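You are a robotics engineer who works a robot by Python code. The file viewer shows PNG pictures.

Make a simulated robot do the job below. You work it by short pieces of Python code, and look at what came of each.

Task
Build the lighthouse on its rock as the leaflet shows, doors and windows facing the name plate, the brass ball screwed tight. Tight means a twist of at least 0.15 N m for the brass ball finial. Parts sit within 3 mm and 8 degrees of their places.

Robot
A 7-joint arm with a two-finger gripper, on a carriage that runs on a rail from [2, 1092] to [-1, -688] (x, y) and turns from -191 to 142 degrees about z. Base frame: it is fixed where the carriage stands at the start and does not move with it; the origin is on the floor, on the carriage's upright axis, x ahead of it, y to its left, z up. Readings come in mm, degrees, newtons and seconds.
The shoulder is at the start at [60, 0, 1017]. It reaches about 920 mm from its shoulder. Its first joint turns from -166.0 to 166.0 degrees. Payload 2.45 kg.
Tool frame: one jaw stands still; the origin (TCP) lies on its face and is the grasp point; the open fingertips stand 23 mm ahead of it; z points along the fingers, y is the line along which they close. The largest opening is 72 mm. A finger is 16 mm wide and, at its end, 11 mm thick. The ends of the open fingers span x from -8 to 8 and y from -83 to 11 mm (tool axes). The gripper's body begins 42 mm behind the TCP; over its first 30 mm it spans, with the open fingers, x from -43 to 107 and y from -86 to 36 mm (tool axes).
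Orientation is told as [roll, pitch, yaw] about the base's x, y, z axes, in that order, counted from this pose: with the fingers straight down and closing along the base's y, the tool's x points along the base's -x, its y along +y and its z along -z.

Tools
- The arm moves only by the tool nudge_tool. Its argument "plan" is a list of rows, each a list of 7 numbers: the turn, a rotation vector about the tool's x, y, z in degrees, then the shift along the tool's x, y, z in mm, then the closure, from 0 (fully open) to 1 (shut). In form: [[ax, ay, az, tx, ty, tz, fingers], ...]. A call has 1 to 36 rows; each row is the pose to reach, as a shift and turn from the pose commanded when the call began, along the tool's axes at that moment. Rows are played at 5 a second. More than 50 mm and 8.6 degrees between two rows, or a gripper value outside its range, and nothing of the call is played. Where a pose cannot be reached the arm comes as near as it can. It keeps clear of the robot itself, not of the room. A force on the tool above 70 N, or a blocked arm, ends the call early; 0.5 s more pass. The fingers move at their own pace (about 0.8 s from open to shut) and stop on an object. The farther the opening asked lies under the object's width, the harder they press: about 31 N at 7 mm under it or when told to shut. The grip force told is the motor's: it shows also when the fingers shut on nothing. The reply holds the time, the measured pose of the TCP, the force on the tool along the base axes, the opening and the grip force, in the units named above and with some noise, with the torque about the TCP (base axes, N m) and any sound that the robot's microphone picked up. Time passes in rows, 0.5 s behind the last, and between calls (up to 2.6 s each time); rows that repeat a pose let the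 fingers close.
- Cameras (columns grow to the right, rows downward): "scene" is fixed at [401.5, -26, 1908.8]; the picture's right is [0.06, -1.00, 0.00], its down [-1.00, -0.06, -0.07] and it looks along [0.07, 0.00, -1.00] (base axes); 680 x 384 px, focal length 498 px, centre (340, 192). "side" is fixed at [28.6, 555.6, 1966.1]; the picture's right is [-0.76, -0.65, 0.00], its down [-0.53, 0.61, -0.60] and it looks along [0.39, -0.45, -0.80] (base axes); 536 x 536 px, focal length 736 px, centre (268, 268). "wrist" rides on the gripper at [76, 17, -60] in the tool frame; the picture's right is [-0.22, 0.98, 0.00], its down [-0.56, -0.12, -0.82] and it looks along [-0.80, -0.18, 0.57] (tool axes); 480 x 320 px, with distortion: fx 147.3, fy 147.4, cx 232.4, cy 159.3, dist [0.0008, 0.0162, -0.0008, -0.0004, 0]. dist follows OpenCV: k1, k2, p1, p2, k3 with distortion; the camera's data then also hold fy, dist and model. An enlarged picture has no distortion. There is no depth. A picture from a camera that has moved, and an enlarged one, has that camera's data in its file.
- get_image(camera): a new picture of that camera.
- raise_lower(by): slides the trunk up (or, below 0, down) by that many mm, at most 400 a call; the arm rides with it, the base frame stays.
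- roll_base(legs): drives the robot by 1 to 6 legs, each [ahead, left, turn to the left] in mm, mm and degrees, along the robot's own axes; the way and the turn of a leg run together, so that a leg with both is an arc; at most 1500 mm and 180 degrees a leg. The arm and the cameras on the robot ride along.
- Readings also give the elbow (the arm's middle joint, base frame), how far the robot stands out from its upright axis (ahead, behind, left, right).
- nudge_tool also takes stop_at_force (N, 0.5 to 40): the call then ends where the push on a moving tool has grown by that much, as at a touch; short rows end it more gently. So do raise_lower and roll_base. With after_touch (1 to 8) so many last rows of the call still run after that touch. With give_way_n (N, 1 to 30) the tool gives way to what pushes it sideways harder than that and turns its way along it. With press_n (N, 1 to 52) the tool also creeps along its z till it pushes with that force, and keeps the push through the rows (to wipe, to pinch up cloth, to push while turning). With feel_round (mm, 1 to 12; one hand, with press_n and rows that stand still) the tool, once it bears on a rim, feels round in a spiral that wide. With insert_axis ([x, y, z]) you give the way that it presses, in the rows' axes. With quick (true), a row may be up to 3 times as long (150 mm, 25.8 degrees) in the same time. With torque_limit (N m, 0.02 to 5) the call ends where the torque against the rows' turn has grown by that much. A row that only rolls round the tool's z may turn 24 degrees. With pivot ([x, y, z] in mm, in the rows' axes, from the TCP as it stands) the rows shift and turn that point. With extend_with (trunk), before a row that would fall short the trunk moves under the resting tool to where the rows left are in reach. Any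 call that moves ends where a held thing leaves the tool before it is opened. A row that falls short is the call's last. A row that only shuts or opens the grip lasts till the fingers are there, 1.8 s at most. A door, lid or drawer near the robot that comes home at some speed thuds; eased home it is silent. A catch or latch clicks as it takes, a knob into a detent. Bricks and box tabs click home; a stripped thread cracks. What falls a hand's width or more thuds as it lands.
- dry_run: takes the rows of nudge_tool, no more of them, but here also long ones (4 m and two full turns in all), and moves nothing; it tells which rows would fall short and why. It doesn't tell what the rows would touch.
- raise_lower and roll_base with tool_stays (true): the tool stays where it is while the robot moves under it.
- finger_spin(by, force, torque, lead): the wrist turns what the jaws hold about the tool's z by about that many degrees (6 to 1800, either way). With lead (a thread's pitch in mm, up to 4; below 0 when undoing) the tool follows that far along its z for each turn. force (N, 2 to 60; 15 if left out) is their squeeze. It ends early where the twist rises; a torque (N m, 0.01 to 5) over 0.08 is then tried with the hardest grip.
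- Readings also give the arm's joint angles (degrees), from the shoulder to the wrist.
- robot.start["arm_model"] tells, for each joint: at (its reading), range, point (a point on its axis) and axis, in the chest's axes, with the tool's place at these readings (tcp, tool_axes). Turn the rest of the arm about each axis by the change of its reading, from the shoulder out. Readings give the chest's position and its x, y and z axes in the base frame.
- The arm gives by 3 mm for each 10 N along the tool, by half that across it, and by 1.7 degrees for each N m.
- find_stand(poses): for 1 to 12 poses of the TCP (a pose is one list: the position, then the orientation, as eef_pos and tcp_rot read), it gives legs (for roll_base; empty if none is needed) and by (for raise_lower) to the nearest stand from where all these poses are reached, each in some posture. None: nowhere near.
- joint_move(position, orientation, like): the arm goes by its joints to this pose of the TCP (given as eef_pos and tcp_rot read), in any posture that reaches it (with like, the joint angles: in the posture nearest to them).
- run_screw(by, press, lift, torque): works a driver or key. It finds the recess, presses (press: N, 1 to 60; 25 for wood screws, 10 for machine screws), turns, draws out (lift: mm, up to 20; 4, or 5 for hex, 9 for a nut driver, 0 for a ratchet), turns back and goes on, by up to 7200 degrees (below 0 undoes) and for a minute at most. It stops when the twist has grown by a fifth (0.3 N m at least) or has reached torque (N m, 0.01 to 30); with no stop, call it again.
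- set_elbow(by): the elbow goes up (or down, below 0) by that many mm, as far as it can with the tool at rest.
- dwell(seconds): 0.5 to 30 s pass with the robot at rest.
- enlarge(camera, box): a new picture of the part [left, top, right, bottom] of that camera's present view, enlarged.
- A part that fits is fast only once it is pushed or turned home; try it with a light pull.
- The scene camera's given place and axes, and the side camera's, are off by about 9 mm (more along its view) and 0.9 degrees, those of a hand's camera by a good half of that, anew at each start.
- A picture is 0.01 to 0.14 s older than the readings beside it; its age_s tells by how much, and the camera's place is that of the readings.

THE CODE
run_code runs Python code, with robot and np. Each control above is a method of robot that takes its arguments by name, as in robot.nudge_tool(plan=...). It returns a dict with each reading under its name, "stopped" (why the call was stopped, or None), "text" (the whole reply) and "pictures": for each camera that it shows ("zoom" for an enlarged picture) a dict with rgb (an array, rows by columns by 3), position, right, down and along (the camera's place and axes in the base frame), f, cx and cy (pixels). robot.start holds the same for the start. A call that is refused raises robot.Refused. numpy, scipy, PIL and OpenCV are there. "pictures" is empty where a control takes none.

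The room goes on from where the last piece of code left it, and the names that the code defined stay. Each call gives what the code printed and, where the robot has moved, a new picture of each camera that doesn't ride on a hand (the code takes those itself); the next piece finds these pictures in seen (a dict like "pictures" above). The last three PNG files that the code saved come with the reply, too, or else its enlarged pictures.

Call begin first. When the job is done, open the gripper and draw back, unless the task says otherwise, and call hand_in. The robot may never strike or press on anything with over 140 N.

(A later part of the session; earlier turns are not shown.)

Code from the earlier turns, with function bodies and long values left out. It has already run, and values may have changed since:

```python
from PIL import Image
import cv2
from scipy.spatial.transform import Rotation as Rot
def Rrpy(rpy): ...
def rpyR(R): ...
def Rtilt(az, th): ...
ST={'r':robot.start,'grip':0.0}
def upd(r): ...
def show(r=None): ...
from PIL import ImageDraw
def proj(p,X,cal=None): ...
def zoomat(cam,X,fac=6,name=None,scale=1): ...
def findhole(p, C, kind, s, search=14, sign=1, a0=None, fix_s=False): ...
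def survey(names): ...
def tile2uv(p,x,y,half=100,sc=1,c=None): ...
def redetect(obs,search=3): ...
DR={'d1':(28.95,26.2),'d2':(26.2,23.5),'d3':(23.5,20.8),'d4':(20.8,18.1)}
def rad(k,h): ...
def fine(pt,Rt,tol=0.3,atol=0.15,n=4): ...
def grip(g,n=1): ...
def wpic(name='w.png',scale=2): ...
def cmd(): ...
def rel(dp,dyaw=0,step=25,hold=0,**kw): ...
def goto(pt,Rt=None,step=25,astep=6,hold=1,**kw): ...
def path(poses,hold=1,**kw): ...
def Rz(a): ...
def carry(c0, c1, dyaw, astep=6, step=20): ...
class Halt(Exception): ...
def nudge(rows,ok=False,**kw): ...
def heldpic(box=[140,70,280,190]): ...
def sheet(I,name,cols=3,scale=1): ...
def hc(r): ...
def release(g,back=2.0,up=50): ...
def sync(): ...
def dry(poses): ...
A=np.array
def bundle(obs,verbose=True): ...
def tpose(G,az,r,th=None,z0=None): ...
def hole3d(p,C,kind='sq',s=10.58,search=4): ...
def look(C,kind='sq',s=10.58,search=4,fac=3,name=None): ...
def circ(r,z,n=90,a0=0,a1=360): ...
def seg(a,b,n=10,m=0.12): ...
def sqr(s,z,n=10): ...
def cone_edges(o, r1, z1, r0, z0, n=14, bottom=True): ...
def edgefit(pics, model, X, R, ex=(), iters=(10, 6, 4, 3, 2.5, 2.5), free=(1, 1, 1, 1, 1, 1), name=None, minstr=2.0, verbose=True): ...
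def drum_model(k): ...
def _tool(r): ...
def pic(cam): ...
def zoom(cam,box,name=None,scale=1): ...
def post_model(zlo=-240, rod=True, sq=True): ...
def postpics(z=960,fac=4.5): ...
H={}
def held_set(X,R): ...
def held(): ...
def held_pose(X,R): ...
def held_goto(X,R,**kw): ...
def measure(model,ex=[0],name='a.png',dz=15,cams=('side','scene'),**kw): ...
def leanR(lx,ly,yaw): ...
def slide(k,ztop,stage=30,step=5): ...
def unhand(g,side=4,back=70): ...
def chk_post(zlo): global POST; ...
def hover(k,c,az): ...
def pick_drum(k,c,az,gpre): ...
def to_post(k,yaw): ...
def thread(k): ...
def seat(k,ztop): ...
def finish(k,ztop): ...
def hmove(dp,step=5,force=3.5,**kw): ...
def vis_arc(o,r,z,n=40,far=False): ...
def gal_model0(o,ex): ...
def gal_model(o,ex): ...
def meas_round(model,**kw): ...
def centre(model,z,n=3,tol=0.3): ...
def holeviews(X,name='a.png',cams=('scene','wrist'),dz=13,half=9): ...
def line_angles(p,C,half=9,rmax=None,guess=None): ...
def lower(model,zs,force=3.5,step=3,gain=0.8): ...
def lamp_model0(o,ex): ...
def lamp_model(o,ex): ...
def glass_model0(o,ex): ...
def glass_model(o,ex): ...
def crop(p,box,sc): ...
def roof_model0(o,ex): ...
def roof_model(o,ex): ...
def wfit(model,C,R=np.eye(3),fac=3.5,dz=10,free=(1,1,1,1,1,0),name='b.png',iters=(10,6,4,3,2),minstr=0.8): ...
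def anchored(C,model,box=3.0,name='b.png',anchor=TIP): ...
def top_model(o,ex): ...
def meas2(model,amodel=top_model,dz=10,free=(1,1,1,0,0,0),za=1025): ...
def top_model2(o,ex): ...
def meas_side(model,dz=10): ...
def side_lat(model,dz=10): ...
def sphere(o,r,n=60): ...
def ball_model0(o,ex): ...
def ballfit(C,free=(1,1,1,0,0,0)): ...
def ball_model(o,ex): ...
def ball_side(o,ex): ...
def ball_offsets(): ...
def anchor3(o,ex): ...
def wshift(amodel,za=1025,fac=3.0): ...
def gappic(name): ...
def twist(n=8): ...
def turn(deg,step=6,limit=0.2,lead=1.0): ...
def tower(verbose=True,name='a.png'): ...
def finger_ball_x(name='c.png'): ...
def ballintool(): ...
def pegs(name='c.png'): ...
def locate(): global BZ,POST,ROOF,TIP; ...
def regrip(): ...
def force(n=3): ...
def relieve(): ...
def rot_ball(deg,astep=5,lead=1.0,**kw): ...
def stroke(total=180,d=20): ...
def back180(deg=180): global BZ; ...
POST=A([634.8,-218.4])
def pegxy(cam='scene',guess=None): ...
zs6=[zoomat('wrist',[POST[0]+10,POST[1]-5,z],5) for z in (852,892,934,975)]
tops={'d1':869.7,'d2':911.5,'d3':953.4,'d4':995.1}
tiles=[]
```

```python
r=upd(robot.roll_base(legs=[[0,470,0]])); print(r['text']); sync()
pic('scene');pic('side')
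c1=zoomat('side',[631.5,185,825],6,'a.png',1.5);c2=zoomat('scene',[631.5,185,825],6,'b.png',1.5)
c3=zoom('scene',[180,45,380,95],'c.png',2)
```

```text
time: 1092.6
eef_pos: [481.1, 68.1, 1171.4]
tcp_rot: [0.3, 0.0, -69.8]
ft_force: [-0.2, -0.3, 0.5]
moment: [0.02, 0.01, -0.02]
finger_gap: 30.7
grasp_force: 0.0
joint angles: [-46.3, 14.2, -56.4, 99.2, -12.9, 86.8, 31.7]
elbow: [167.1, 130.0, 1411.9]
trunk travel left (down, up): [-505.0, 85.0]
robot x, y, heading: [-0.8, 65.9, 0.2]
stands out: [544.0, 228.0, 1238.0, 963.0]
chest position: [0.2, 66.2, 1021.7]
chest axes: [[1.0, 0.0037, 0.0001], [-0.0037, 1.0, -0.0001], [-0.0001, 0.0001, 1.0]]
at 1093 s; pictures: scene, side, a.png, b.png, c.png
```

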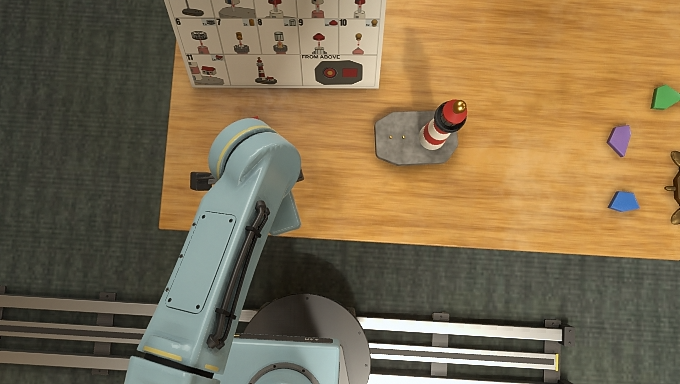

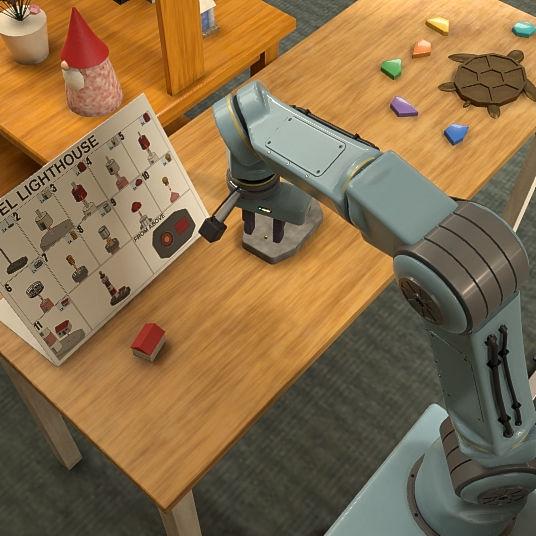

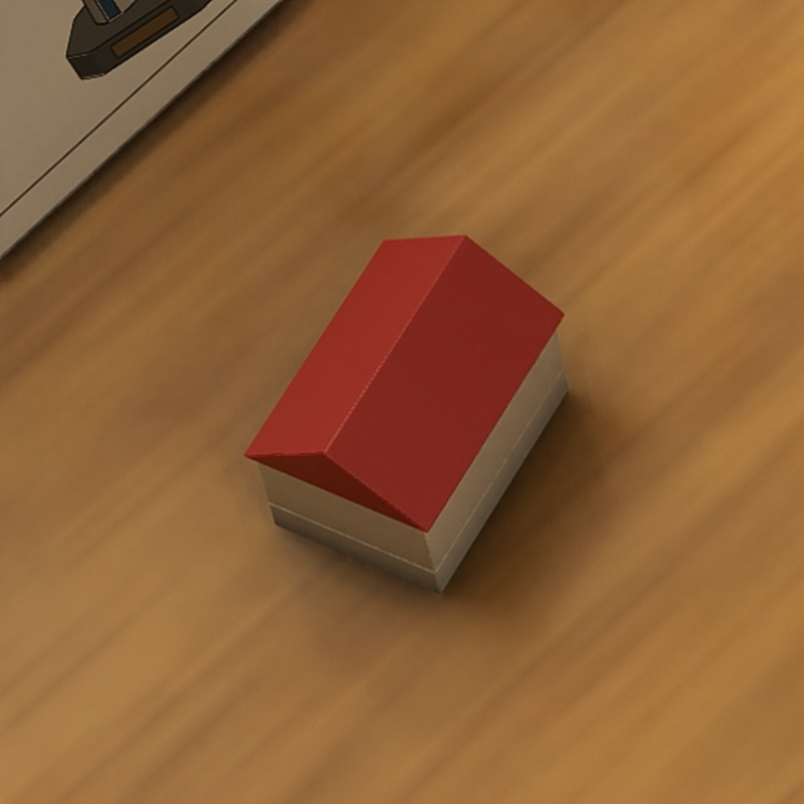

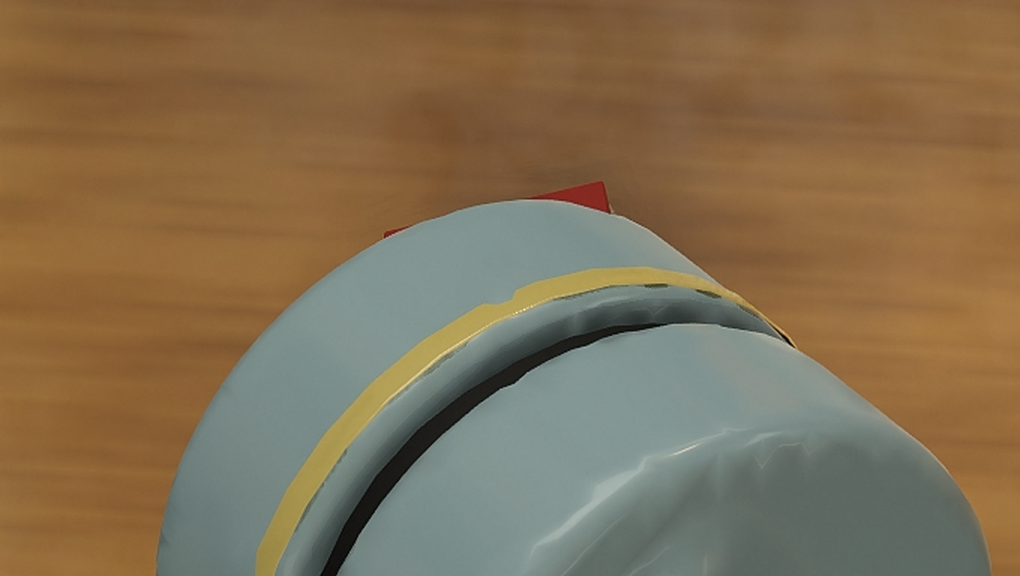

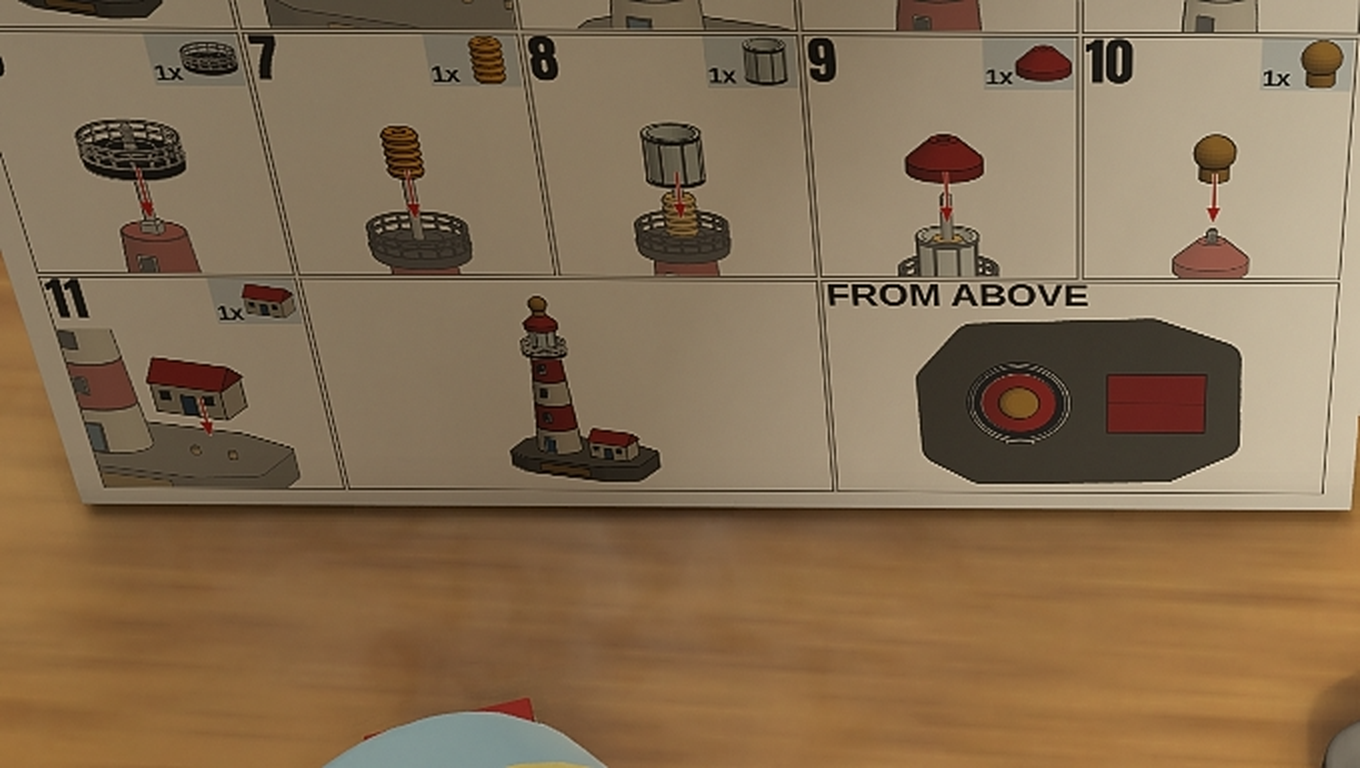

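```python
goto([400,0,1050],Rrpy([0,0,-80])); show()
ps=[zoomat(c,[631.5,185,825],6) for c in('side','scene')]
# model frame: x toward door, y along ridge, origin bottom centre
def cot_edges(o,e,parts='all'):
    a,b,ra,rb,he,hr=e  # wall half width(x), half length(y), roof half width, half length, eave h, ridge h
    L=[];sx=np.sign(o[0]);sy=np.sign(o[1])
    def facevis(n,p): return np.dot(n,o-A(p))>0
    vis={s:facevis(A([s*(hr-he),0,ra]),[0,0,hr]) for s in(1,-1)}
    L.append(seg([0,-rb,hr],[0,rb,hr],20))
    for s in(1,-1):
        if vis[s]: L.append(seg([s*ra,-rb,he],[s*ra,rb,he],20))
        for t in(1,-1):
            if vis[s] or o[1]*t>rb: L.append(seg([s*ra,t*rb,he],[0,t*rb,hr],12))
    if abs(o[1])>rb: L.append(seg([-ra,sy*rb,he],[ra,sy*rb,he],16))
    vx=abs(o[0])>a+0.1*max(o[2],0);vy=abs(o[1])>b+0.1*max(o[2],0)
    if vx:
        L+= [seg([sx*a,-b,0],[sx*a,b,0],20),seg([sx*a,-sy*b,0],[sx*a,-sy*b,he-12],8),seg([sx*a,sy*b,0],[sx*a,sy*b,he-12],8)]
    if vy:
        L+= [seg([-a,sy*b,0],[a,sy*b,0],16),seg([-sx*a,sy*b,0],[-sx*a,sy*b,he-12],8)]
    return L
E0=A([18,25.3,20,26.8,28.5,43.5])
Xc,Rc_,exc=edgefit(ps,lambda o,ex:cot_edges(o,E0+ex),[631.5,185,802],Rz(16.5),ex=np.zeros(6),free=(1,1,1,0,0,1),iters=(10,6,4,3,2,2),minstr=0.8,name='a.png')
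print(E0+exc)
```

```text
t 1094.9 p [ 399.3    0.8 1048.8] rot [ -0.1  -0.1 -79.9] F [ 0.5 -0.4  0.6] M [ 0.01 -0.02  0.  ] gap 30.7 gf 0.0 stop None
    q [-42.6  11.1 -59.9 126.4  -2.5  56.9  39.7] chest [   0.2   66.6 1021.7]
fit X [631.62 184.43 801.62] axis lean(deg) x,y [0. 0.] yaw 16.71 ex [ 0.68  0.56  0.59  0.5  -0.05  0.05] med res 0.17 n 377
[18.68 25.86 20.59 27.3  28.45 43.55]
at 1095 s; pictures: scene, side, a.png
```

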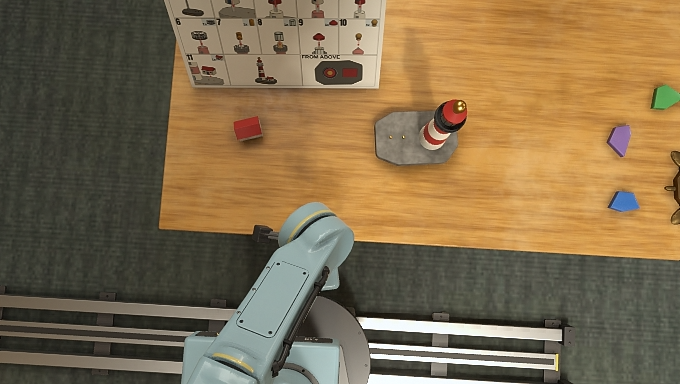

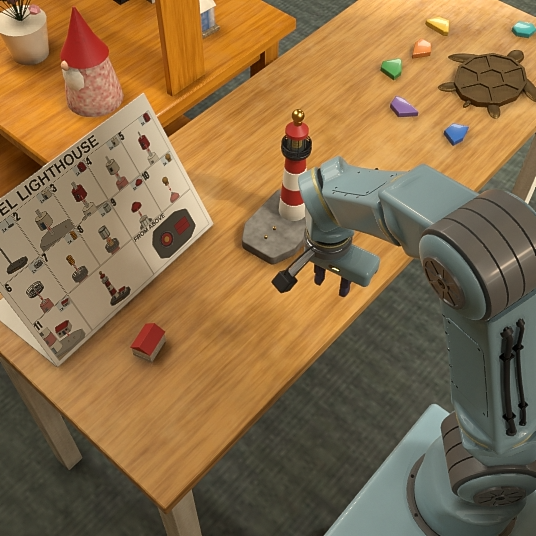

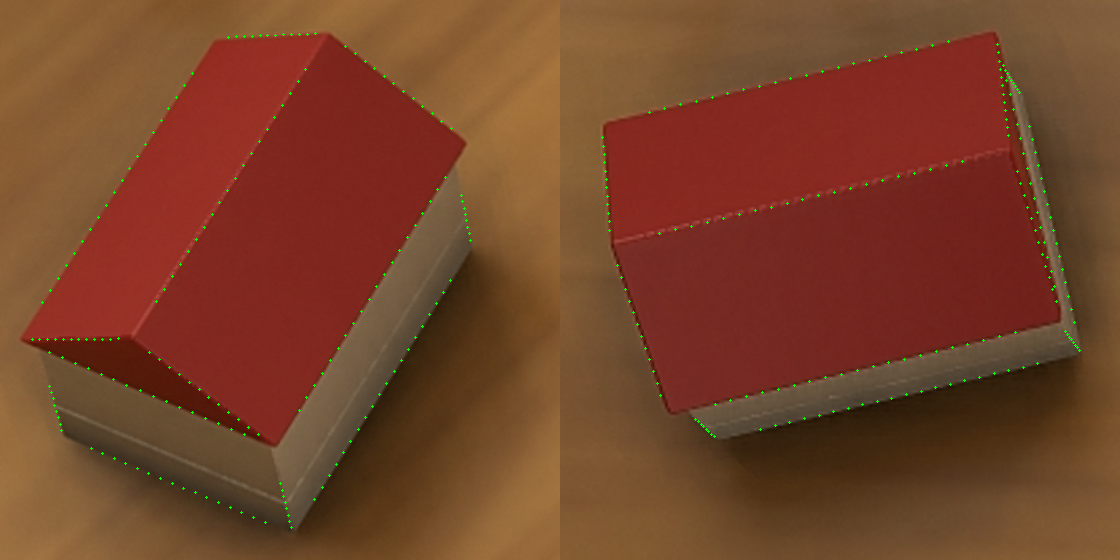

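```python
EC=E0+exc;XC=Xc.copy();RC=Rc_.copy()
grip(0.15,2)
r=dry([(A([600,150,1000.]),Rrpy([0,0,-125])),(A([640,170,915.]),Rrpy([0,0,-140]))])
if 'would fall short' not in r['text']:
    goto([600,150,1000],Rrpy([0,0,-125])); show(); print(ST['r']['elbow'])
    goto([640,170,915],Rrpy([0,0,-140]),step=15,stop_at_force=5); show(); print(ST['r']['elbow'])
    wpic('a.png'); cw=zoomat('wrist',XC+[0,0,20],4,'b.png',2)
```

```text
every row is in reach
t 1099.1 p [ 600.6  149.9 1000.2] rot [  -0.2   -0.1 -124.9] F [1.1 1.1 0.5] M [-0.01 -0.02  0.03] gap 60.7 gf 0.1 stop None
    q [-42.1  46.2 -56.2  90.9  19.1  77.8  79.6] chest [   0.3   65.3 1021.5]
[309.5, 249.9, 1286.8]
t 1103.3 p [640.4 170.6 914.3] rot [  -0.2   -0.3 -139.8] F [ 0.2 -0.9 -0.2] M [-0.01  0.04 -0.01] gap 60.7 gf 0.1 stop None
    q [-40.3  59.2 -56.4  84.3  30.2  77.   92.7] chest [  -0.4   64.6 1021.2]
[352.3, 276.7, 1214.6]
at 1103 s; pictures: scene, side, a.png, b.png
```

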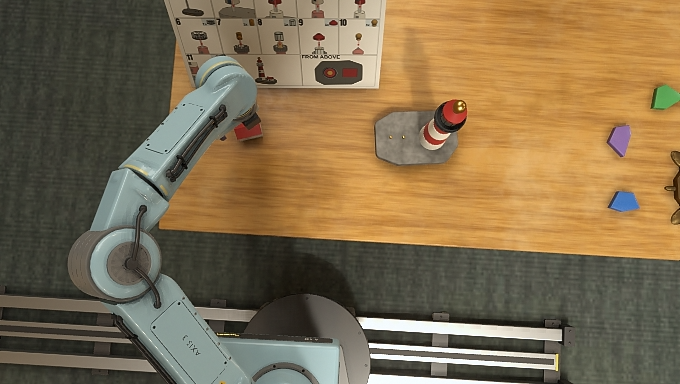

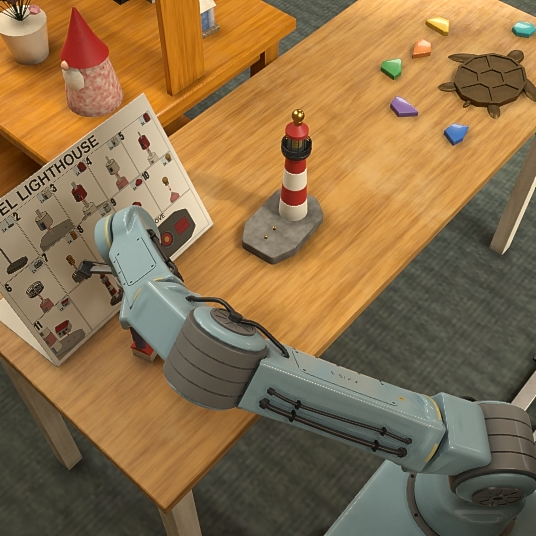

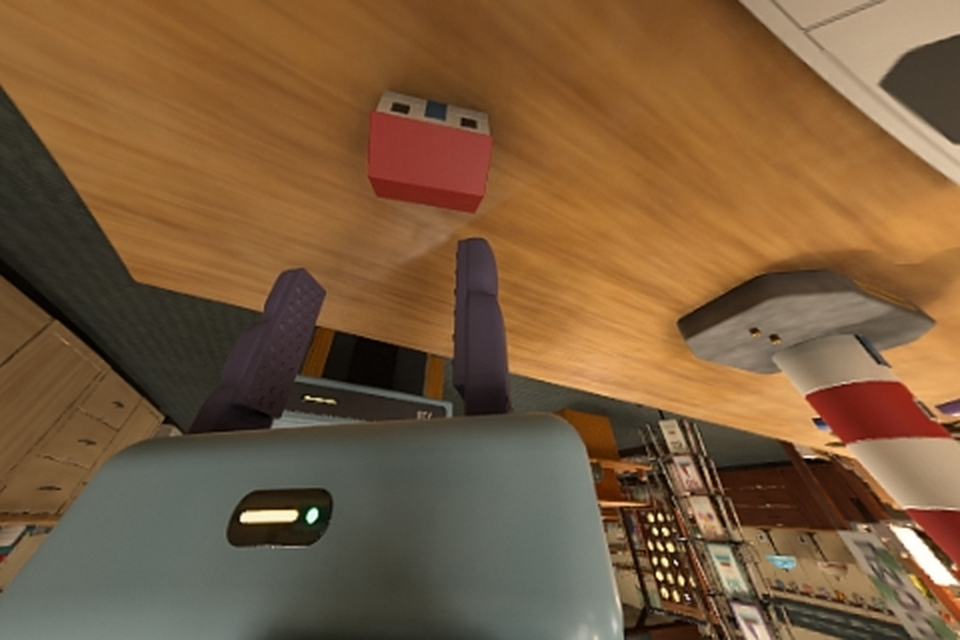

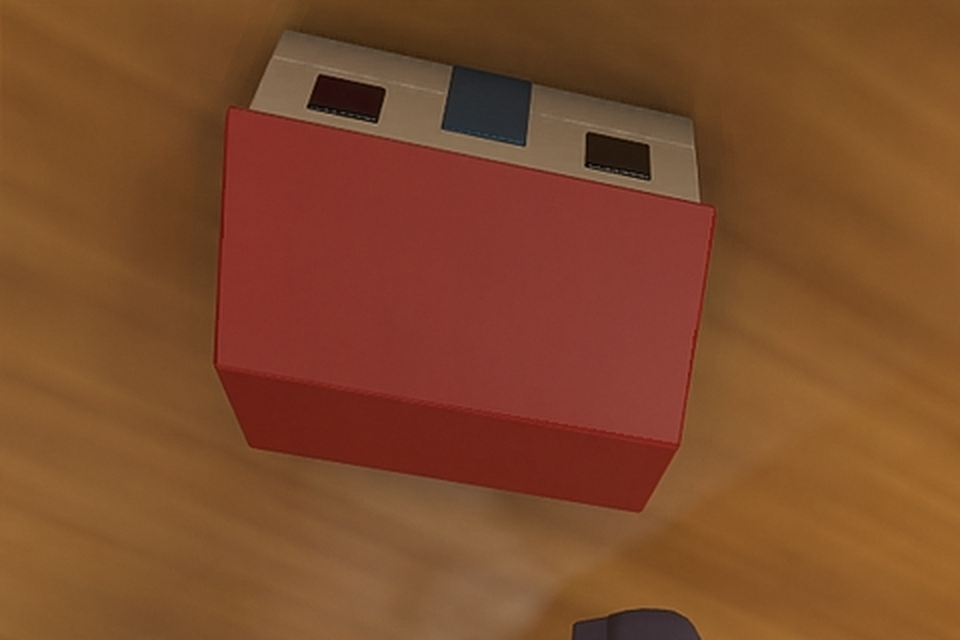

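```python
RG=Rtilt(90+16.7,-20);G=XC+[0,0,28.45]
pgc=G-RG[:,2]*7+RG[:,1]*(20.6+6)
RP=Rtilt(90+4.1,-20);ppl=A([629,-142.3,827.8+28.45])-RP[:,2]*7+RP[:,1]*20
r=dry([(pgc+[0,0,70],RG),(pgc,RG),(pgc+[0,0,50],RG),(ppl+[0,0,25],RP),(ppl,RP)])
if 'would fall short' not in r['text']:
    goto(pgc+[0,0,70],RG); show(); print(ST['r']['elbow'])
    goto(pgc+[0,0,35],RG,step=10,stop_at_force=4); show()
    wpic('a.png')
```

```text
every row is in reach
t 1106.6 p [655.8 192.5 907.4] rot [  0.6 -20.  -73.7] F [-0.1 -0.7 -0.1] M [ 0.    0.   -0.03] gap 60.7 gf 0.0 stop None
    q [-43.3  58.9 -48.   80.5   8.3  61.8  55.6] chest [  -0.3   64.6 1021.2]
[340.3, 291.3, 1209.6]
t 1108.7 p [656.  194.7 871.2] rot [  0.  -19.9 -73.4] F [0.1 0.6 0.1] M [-0.02  0.    0.01] gap 60.7 gf 0.0 stop None
    q [-42.6  62.  -46.5  80.4  10.5  58.9  56.8] chest [  -0.3   64.6 1021.2]
at 1109 s; pictures: scene, side, a.png
```

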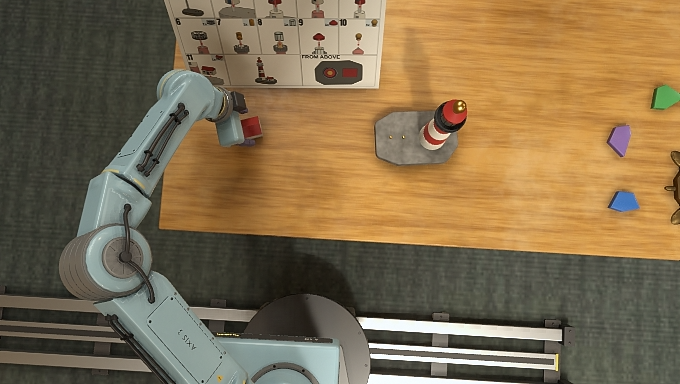

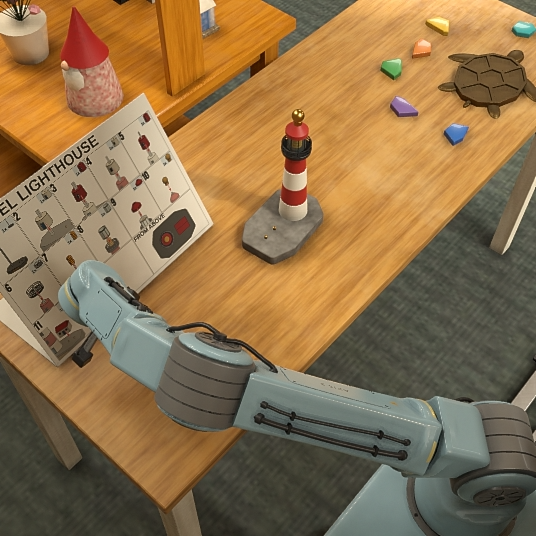

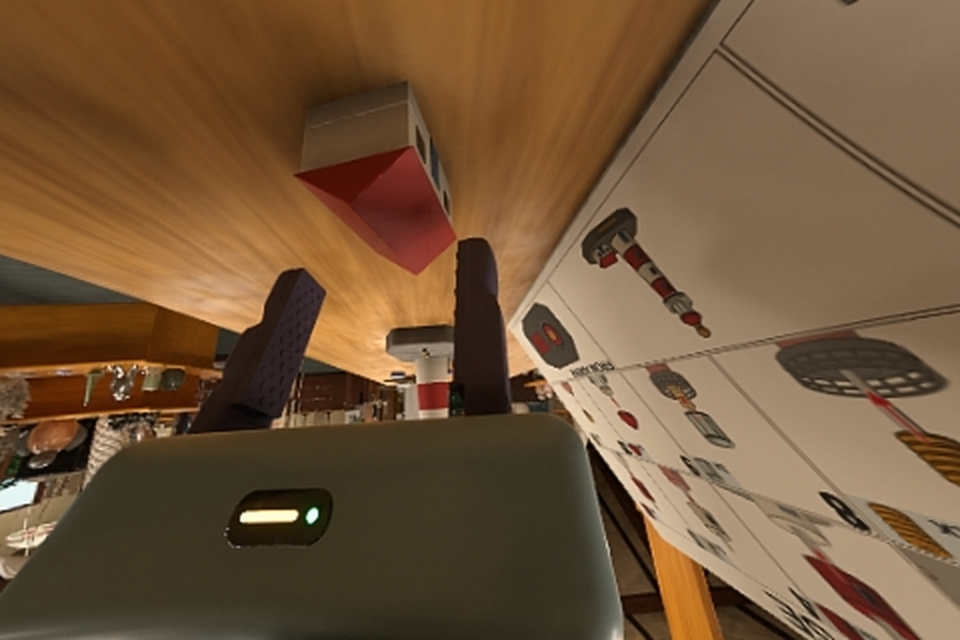

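```python
def cot_edges_w(o,e):
    # edges seen by the hand camera from the +y gable end
    a,b,ra,rb,he,hr=e;L=[]
    L+=[seg([-ra,rb,he],[0,rb,hr],16),seg([ra,rb,he],[0,rb,hr],16),seg([-ra,rb,he],[ra,rb,he],20),seg([-a,b,0],[a,b,0],20),seg([-a,b,0],[-a,b,he-3],14),seg([a,b,0],[a,b,he-3],14)]
    if o[0]>a+4: L+=[seg([a,b,0],[a,-b,0],20)]
    if np.dot([hr-he,0,ra],o-A([0,0,hr]))>20: L+=[seg([0,rb,hr],[0,-rb,hr],16)]
    return L
def cot_wrist(X,R,name='a.png',free=(1,1,1,1,1,1),fac=2.2):
    pic('wrist');g=zoomat('wrist',X+R@A([0,15,20]),fac)
    X_,R_,_=edgefit([g],lambda o,ex:cot_edges_w(o,EC),X,R,free=free,iters=(16,10,6,4,3,2),minstr=0.8,name=name)
    pt,Rt=g['tool'];print('   eave centre in tool',Rt.T@(X_+R_@A([0,0,EC[4]])-pt),'rel rot',np.degrees(Rot.from_matrix((RG.T@RC).T@(Rt.T@R_)).as_rotvec()))
    return X_,R_,g
goto(pgc,RG,step=8,stop_at_force=4); show()
X_,R_,g=cot_wrist(XC,RC); wpic('b.png')
```

```text
t 1110.7 p [656.3 195.2 836.1] rot [  0.  -19.9 -73.4] F [ 0.1 -0.7 -0.3] M [-0.05  0.    0.02] gap 60.7 gf 0.0 stop None
    q [-41.9  64.9 -45.   80.5  12.9  55.4  58. ] chest [  -0.4   64.6 1021.2]
fit X [632.09 186.38 801.17] axis lean(deg) x,y [-0.36  0.95] yaw 16.88 ex [] med res 0.33 n 141
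   eave centre in tool [  1.56 -26.49   5.75] rel rot [-1.11 -0.07  0.27]
at 1111 s; pictures: scene, side, a.png, b.png
```

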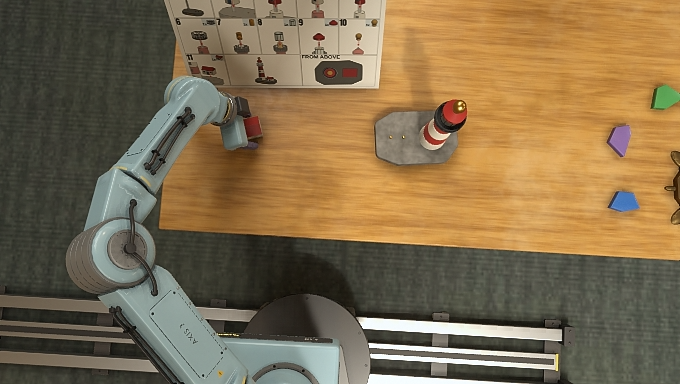

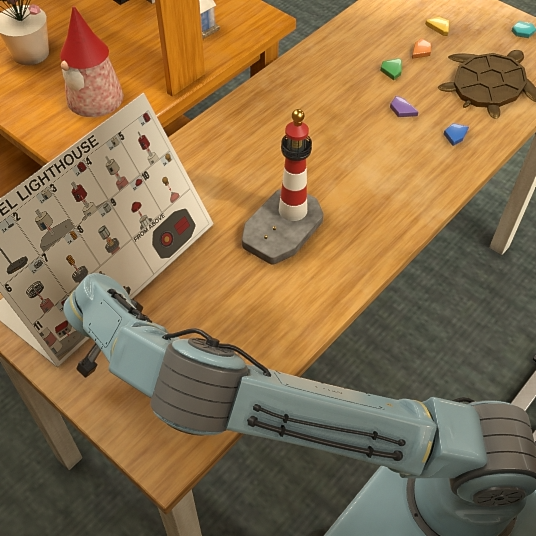

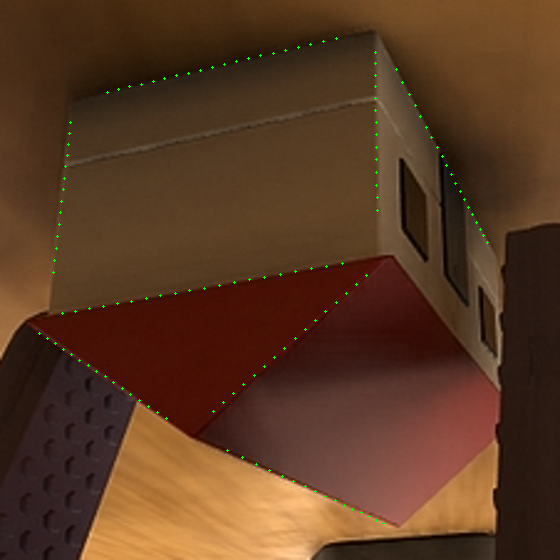

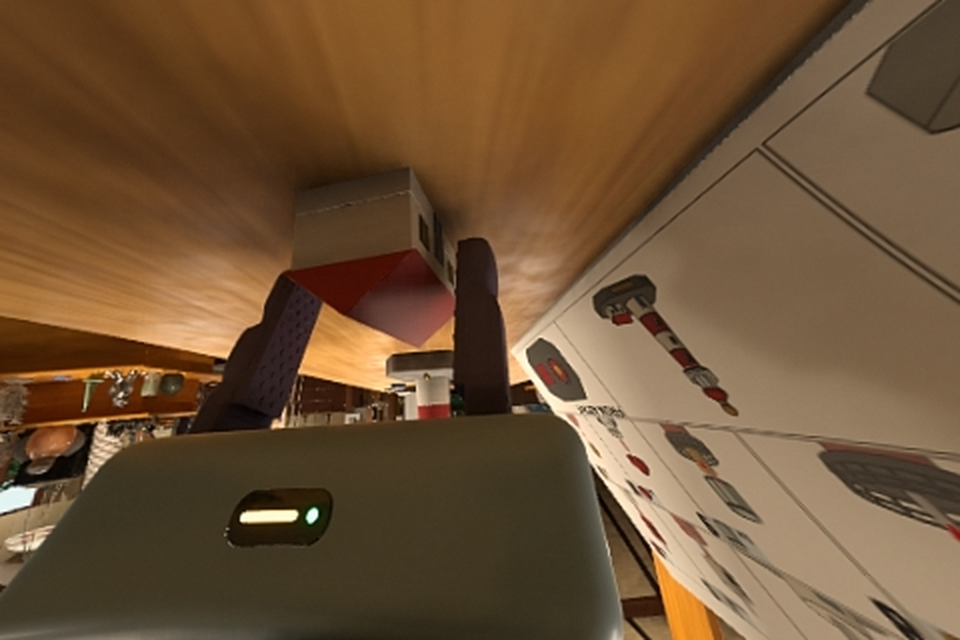

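```python
rel(-RG[:,1]*5.6,step=2,hold=2,k=0,stop_at_force=3,ok=True)
grip(0.38,2); grip(1.0,2); show()
X_,R_,g=cot_wrist(XC,RC)
rel([0,0,5],step=2.5,hold=2); show()
X_,R_,g=cot_wrist(XC+[0,0,5],RC,'b.png')
upd(robot.dwell(seconds=3)); show()
X_,R_,g=cot_wrist(X_,R_,'c.png')
```

```text
t 1114.1 p [650.7 193.3 835.6] rot [ -0.1 -19.8 -73. ] F [-0.5 -1.   0.4] M [-0.03  0.01  0.02] gap 40.3 gf 30.8 stop None
    q [-42.9  64.8 -46.   82.2  14.8  54.5  56.4] chest [  -0.4   64.6 1020.7]
fit X [629.71 186.4  802.65] axis lean(deg) x,y [0.13 1.51] yaw 15.98 ex [] med res 0.38 n 140
   eave centre in tool [  1.29 -21.13   4.71] rel rot [-1.61  0.46 -0.99]
t 1115.0 p [650.2 193.5 840.8] rot [  0.  -19.8 -73. ] F [-0.1 -1.   0. ] M [ 0.02 -0.01  0.01] gap 40.3 gf 30.4 stop None
    q [-43.   64.3 -46.3  82.3  14.4  54.9  56.2] chest [  -0.3   64.6 1020.7]
fit X [630.87 187.08 806.57] axis lean(deg) x,y [-0.18  1.07] yaw 16.43 ex [] med res 0.32 n 140
   eave centre in tool [  1.51 -20.69   4.96] rel rot [-1.28  0.14 -0.59]
t 1118.0 p [650.2 193.5 840.6] rot [  0.  -19.8 -73. ] F [-0.2 -0.1  0.3] M [-0.01 -0.01  0.  ] gap 40.3 gf 30.7 stop None
    q [-43.   64.3 -46.2  82.3  14.4  54.9  56.2] chest [  -0.4   64.6 1020.7]
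fit X [630.72 187.07 806.42] axis lean(deg) x,y [-0.01  1.1 ] yaw 16.25 ex [] med res 0.32 n 138
   eave centre in tool [  1.51 -20.75   4.9 ] rel rot [-1.26  0.3  -0.76]
at 1118 s; pictures: scene, side, a.png, b.png, c.png
```

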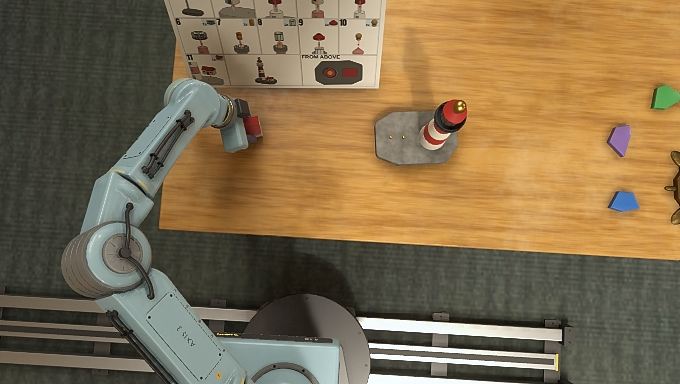

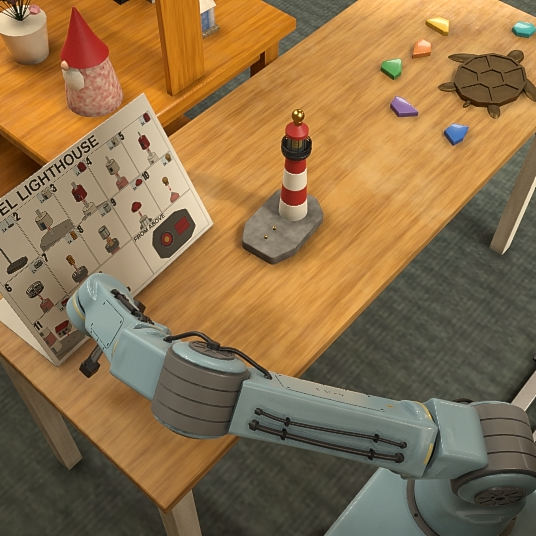

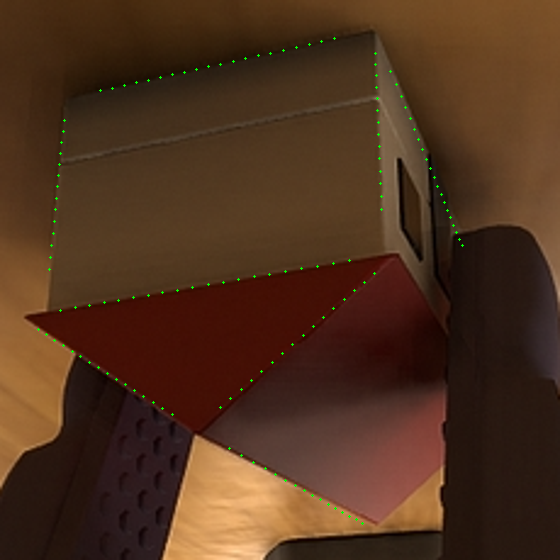

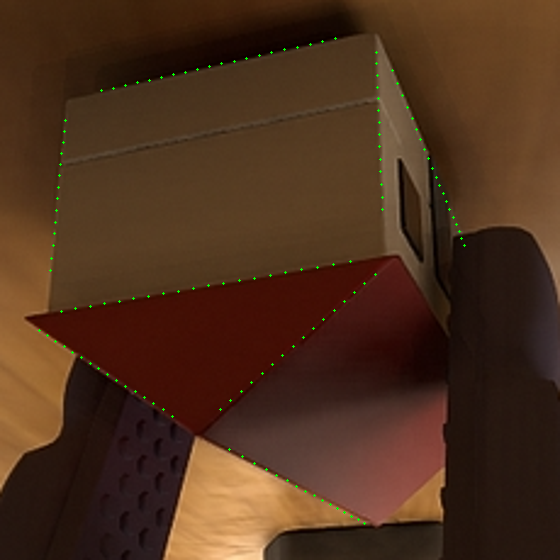

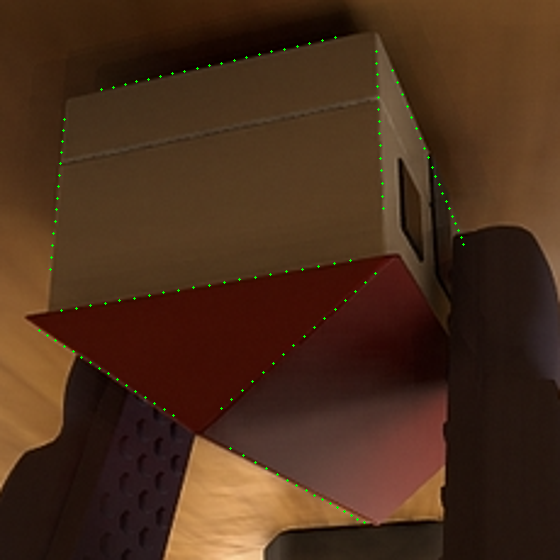

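```python
pc,Rc=cmd();H['p']=A([0,-20.5,7.])-RG.T@A([0,0,EC[4]]);H['R']=RG.T@RC
print(held())
HD=4.1
held_goto([620,150,818],Rz(10),step=12); held_goto([622,20,822],Rz(HD),step=15); show()
held_goto([624,-30,870],Rz(HD),step=12); show(); print(ST['r']['elbow'])
X_,R_,g=cot_wrist(*held(),'c.png')
wpic('a.png')
ps=[zoomat(c,held()[0]+[0,0,20],6) for c in('side','scene')]
Image.fromarray(np.hstack([ps[0]['rgb'][76:460],ps[1]['rgb']]).astype(np.uint8)).save('b.png')
```

```text
(array([631.82, 185.  , 806.25]), array([[ 0.96, -0.29,  0.  ],
       [ 0.29,  0.96, -0.  ],
       [-0.  ,  0.  ,  1.  ]]))
t 1122.5 p [642.6  24.5 858.4] rot [  0.1 -20.  -86. ] F [-0.7  0.3 -0.5] M [0.01 0.01 0.03] gap 40.3 gf 29.8 stop None
    q [-29.2  60.8 -47.5  88.7  16.3  51.2  52.2] chest [  -0.3   64.6 1020.7]
t 1124.4 p [643.4 -27.  904. ] rot [  0.1 -20.  -86. ] F [ 0.1 -0.5  0.6] M [-0.02 -0.03  0.  ] gap 40.3 gf 30.7 stop None
    q [-24.7  56.5 -48.8  87.6  12.5  54.5  47.2] chest [  -0.3   64.5 1020.7]
[393.1, 187.8, 1223.4]
fit X [623.49 -28.41 869.58] axis lean(deg) x,y [-0.43  1.16] yaw 3.83 ex [] med res 0.27 n 135
   eave centre in tool [  1.64 -21.05   4.96] rel rot [-1.19 -0.25 -0.22]
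at 1124 s; pictures: scene, side, c.png, a.png, b.png
```

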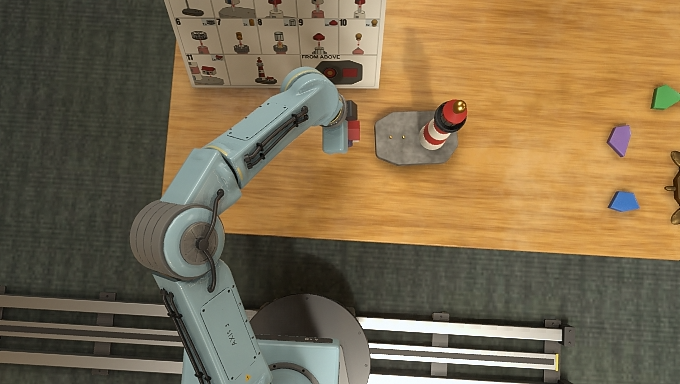

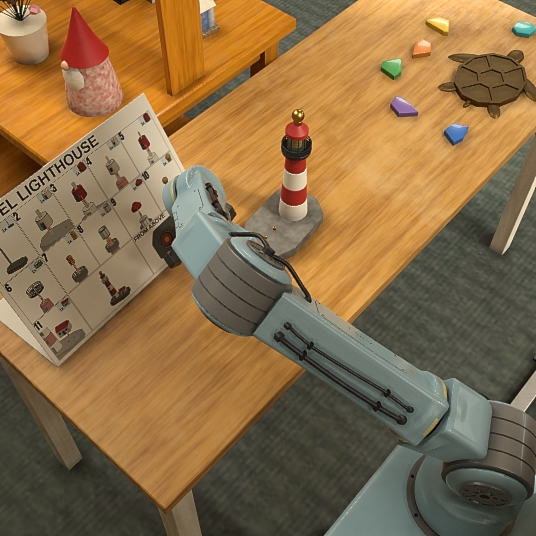

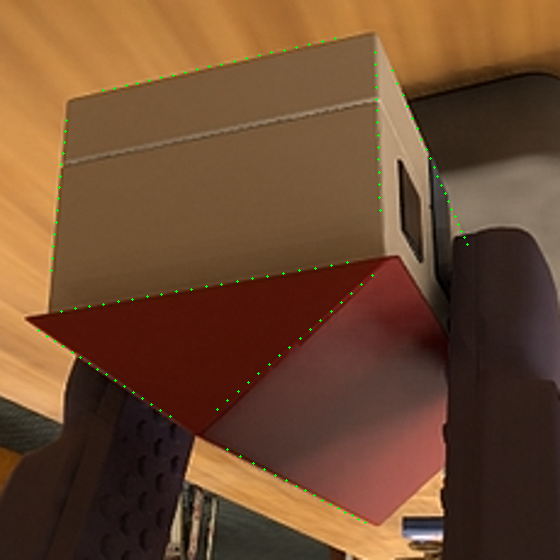

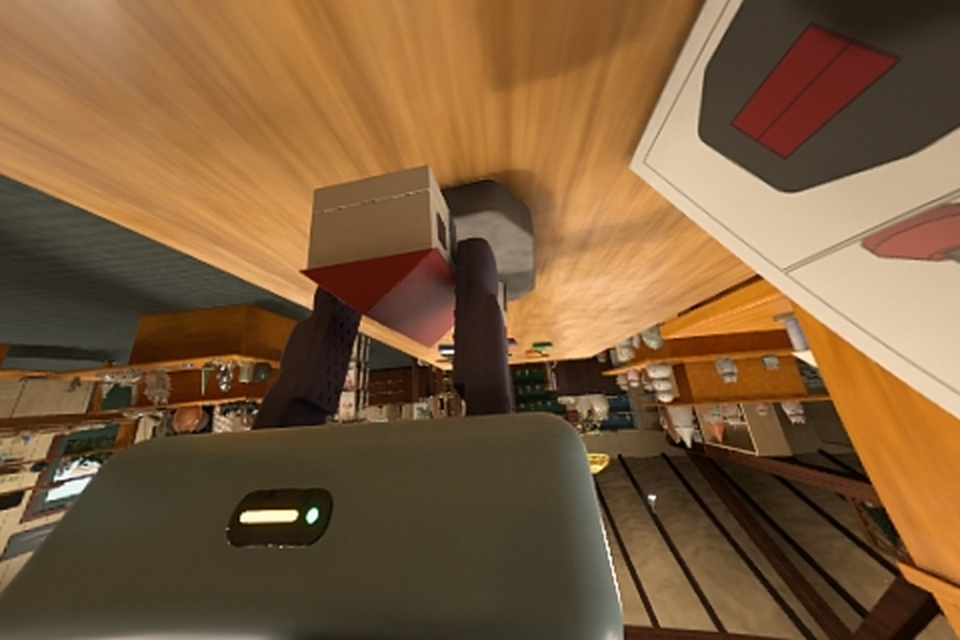

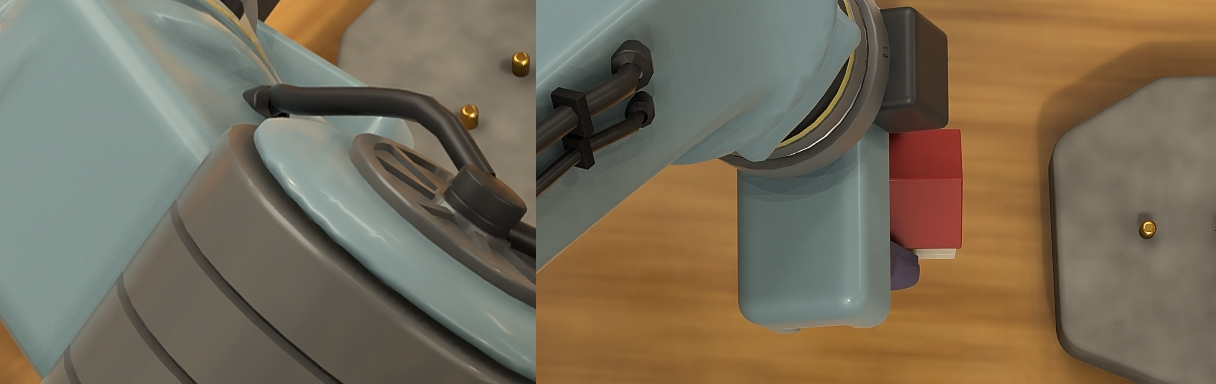

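```python
def peg_model(o,ex):
    L=[]
    for s in(1,-1):
        c=A([0,s*(14+(ex[1] if len(ex)>1 else 0)),0]);oo=o-c;r=2.9+(ex[0] if len(ex) else 0)
        ph=np.degrees(np.arctan2(oo[1],oo[0]))
        for P,T in [circ(r,0.2,20,ph-85,ph+85),circ(r,4.9,20,ph+95,ph+265)]+cone_edges(oo,r,4.9,r,0,n=4,bottom=False): L.append((P+c,T))
    return L
ps=[zoomat(c,[629,-142,831],6) for c in('side','scene')]
XP,RPg,exp_=edgefit(ps,peg_model,[629,-142.3,827.8],Rz(4.1),ex=[0,0],free=(1,1,1,0,0,1),iters=(4,3,2,2),minstr=0.8,name='a.png')
XP2,RP2,_=edgefit(ps[1:],peg_model,[629,-142.3,827.8],Rz(4.1),ex=[0,0],free=(1,1,0,0,0,1),iters=(4,3,2,2),minstr=0.8,name='b.png')
def cot_edges_s(o,e):
    a,b,ra,rb,he,hr=e;y1=-rb+11
    return [seg([-ra,-rb,he],[0,-rb,hr],14),seg([ra,-rb,he],[0,-rb,hr],14),seg([-ra,-rb,he],[-ra,-rb+7,he],8),seg([ra,-rb,he],[ra,y1,he],10),seg([0,-rb,hr],[0,y1,hr],10),seg([-a,-b,0],[-a,-b+9,0],8)]
def cot_scene(X,R,name='c.png'):
    s=zoomat('scene',X+[0,0,20],6)
    X_,R_,_=edgefit([s],lambda o,ex:cot_edges_s(o,EC),X,R,free=(1,1,0,0,0,1),iters=(8,5,3,2),minstr=0.8,name=name);print('   expected',X);return X_,R_
cot_scene(*held())
```

```text
fit X [ 628.85 -142.37  827.79] axis lean(deg) x,y [0. 0.] yaw 4.08 ex [-0.04 -0.09] med res 0.35 n 195
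fit X [ 628.85 -142.33  827.8 ] axis lean(deg) x,y [0. 0.] yaw 4.12 ex [-0.05 -0.02] med res 0.33 n 101
fit X [623.06 -30.91 869.47] axis lean(deg) x,y [-0.05 -0.  ] yaw 3.68 ex [] med res 0.18 n 67
   expected [623.59 -30.41 869.47]
at 1124 s; pictures: a.png, b.png, c.png
```

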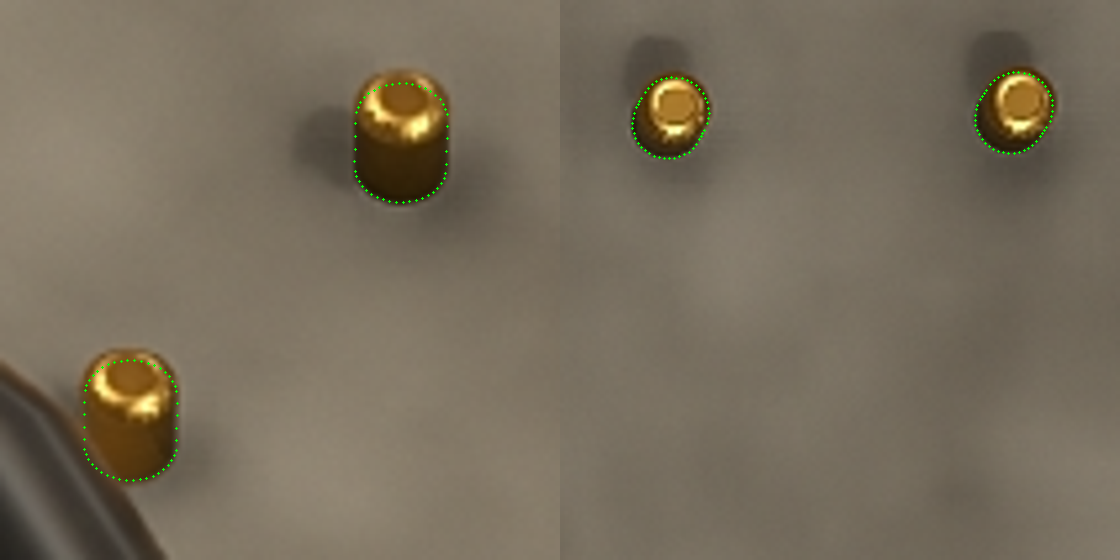

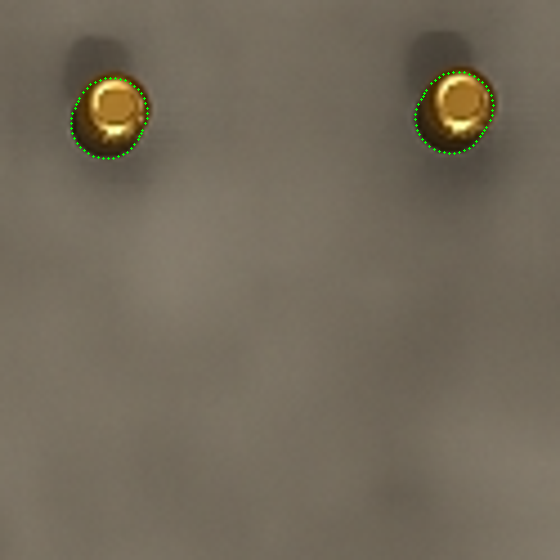

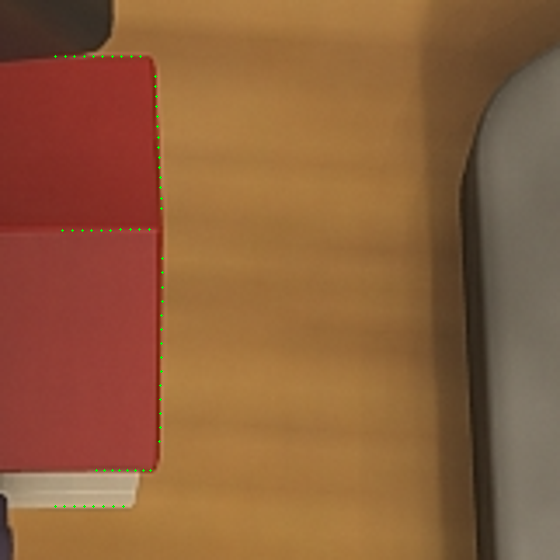

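```python
TG=A([628.85,-142.35])
held_goto([629.2,-100,870],Rz(4.3),step=12); held_goto([629.2,-141.9,870],Rz(4.3),step=8,stop_at_force=3); show(); print(ST['r']['elbow'])
wpic('a.png')
X_,R_,g=cot_wrist(*held(),'c.png')
gp=zoomat('wrist',[*TG,831],4)
XPw,RPw,_=edgefit([gp],peg_model,[*TG,827.8],Rz(4.1),ex=[],free=(1,1,0,0,0,1),iters=(14,8,4,3,2),minstr=0.8,name='b.png')
print('wrist: cottage-pegs',X_-XPw)
Xs_,Rs_=cot_scene(*held())
```

```text
t 1128.6 p [ 650.4 -138.1  904.4] rot [  0.1 -19.9 -85.6] F [-0.6  0.  -1. ] M [ 0.    0.   -0.02] gap 40.3 gf 30.4 stop None
    q [-11.1  57.7 -45.8  81.8  12.1  53.5  38.7] chest [  -0.3   64.5 1020.7]
[415.5, 110.4, 1215.3]
fit X [ 630.03 -139.53  870.37] axis lean(deg) x,y [-0.51  1.2 ] yaw 4.52 ex [] med res 0.33 n 140
   eave centre in tool [  1.32 -20.83   4.81] rel rot [-1.34 -0.32  0.07]
fit X [ 630.19 -139.58  827.8 ] axis lean(deg) x,y [0. 0.] yaw 4.06 ex [] med res 0.19 n 76
wrist: cottage-pegs [-0.17  0.06 42.57]
fit X [ 628.73 -141.8   869.8 ] axis lean(deg) x,y [-0.03 -0.03] yaw 4.45 ex [] med res 0.20 n 66
   expected [ 629.5  -141.93  869.8 ]
at 1129 s; pictures: scene, side, a.png, b.png, c.png
```

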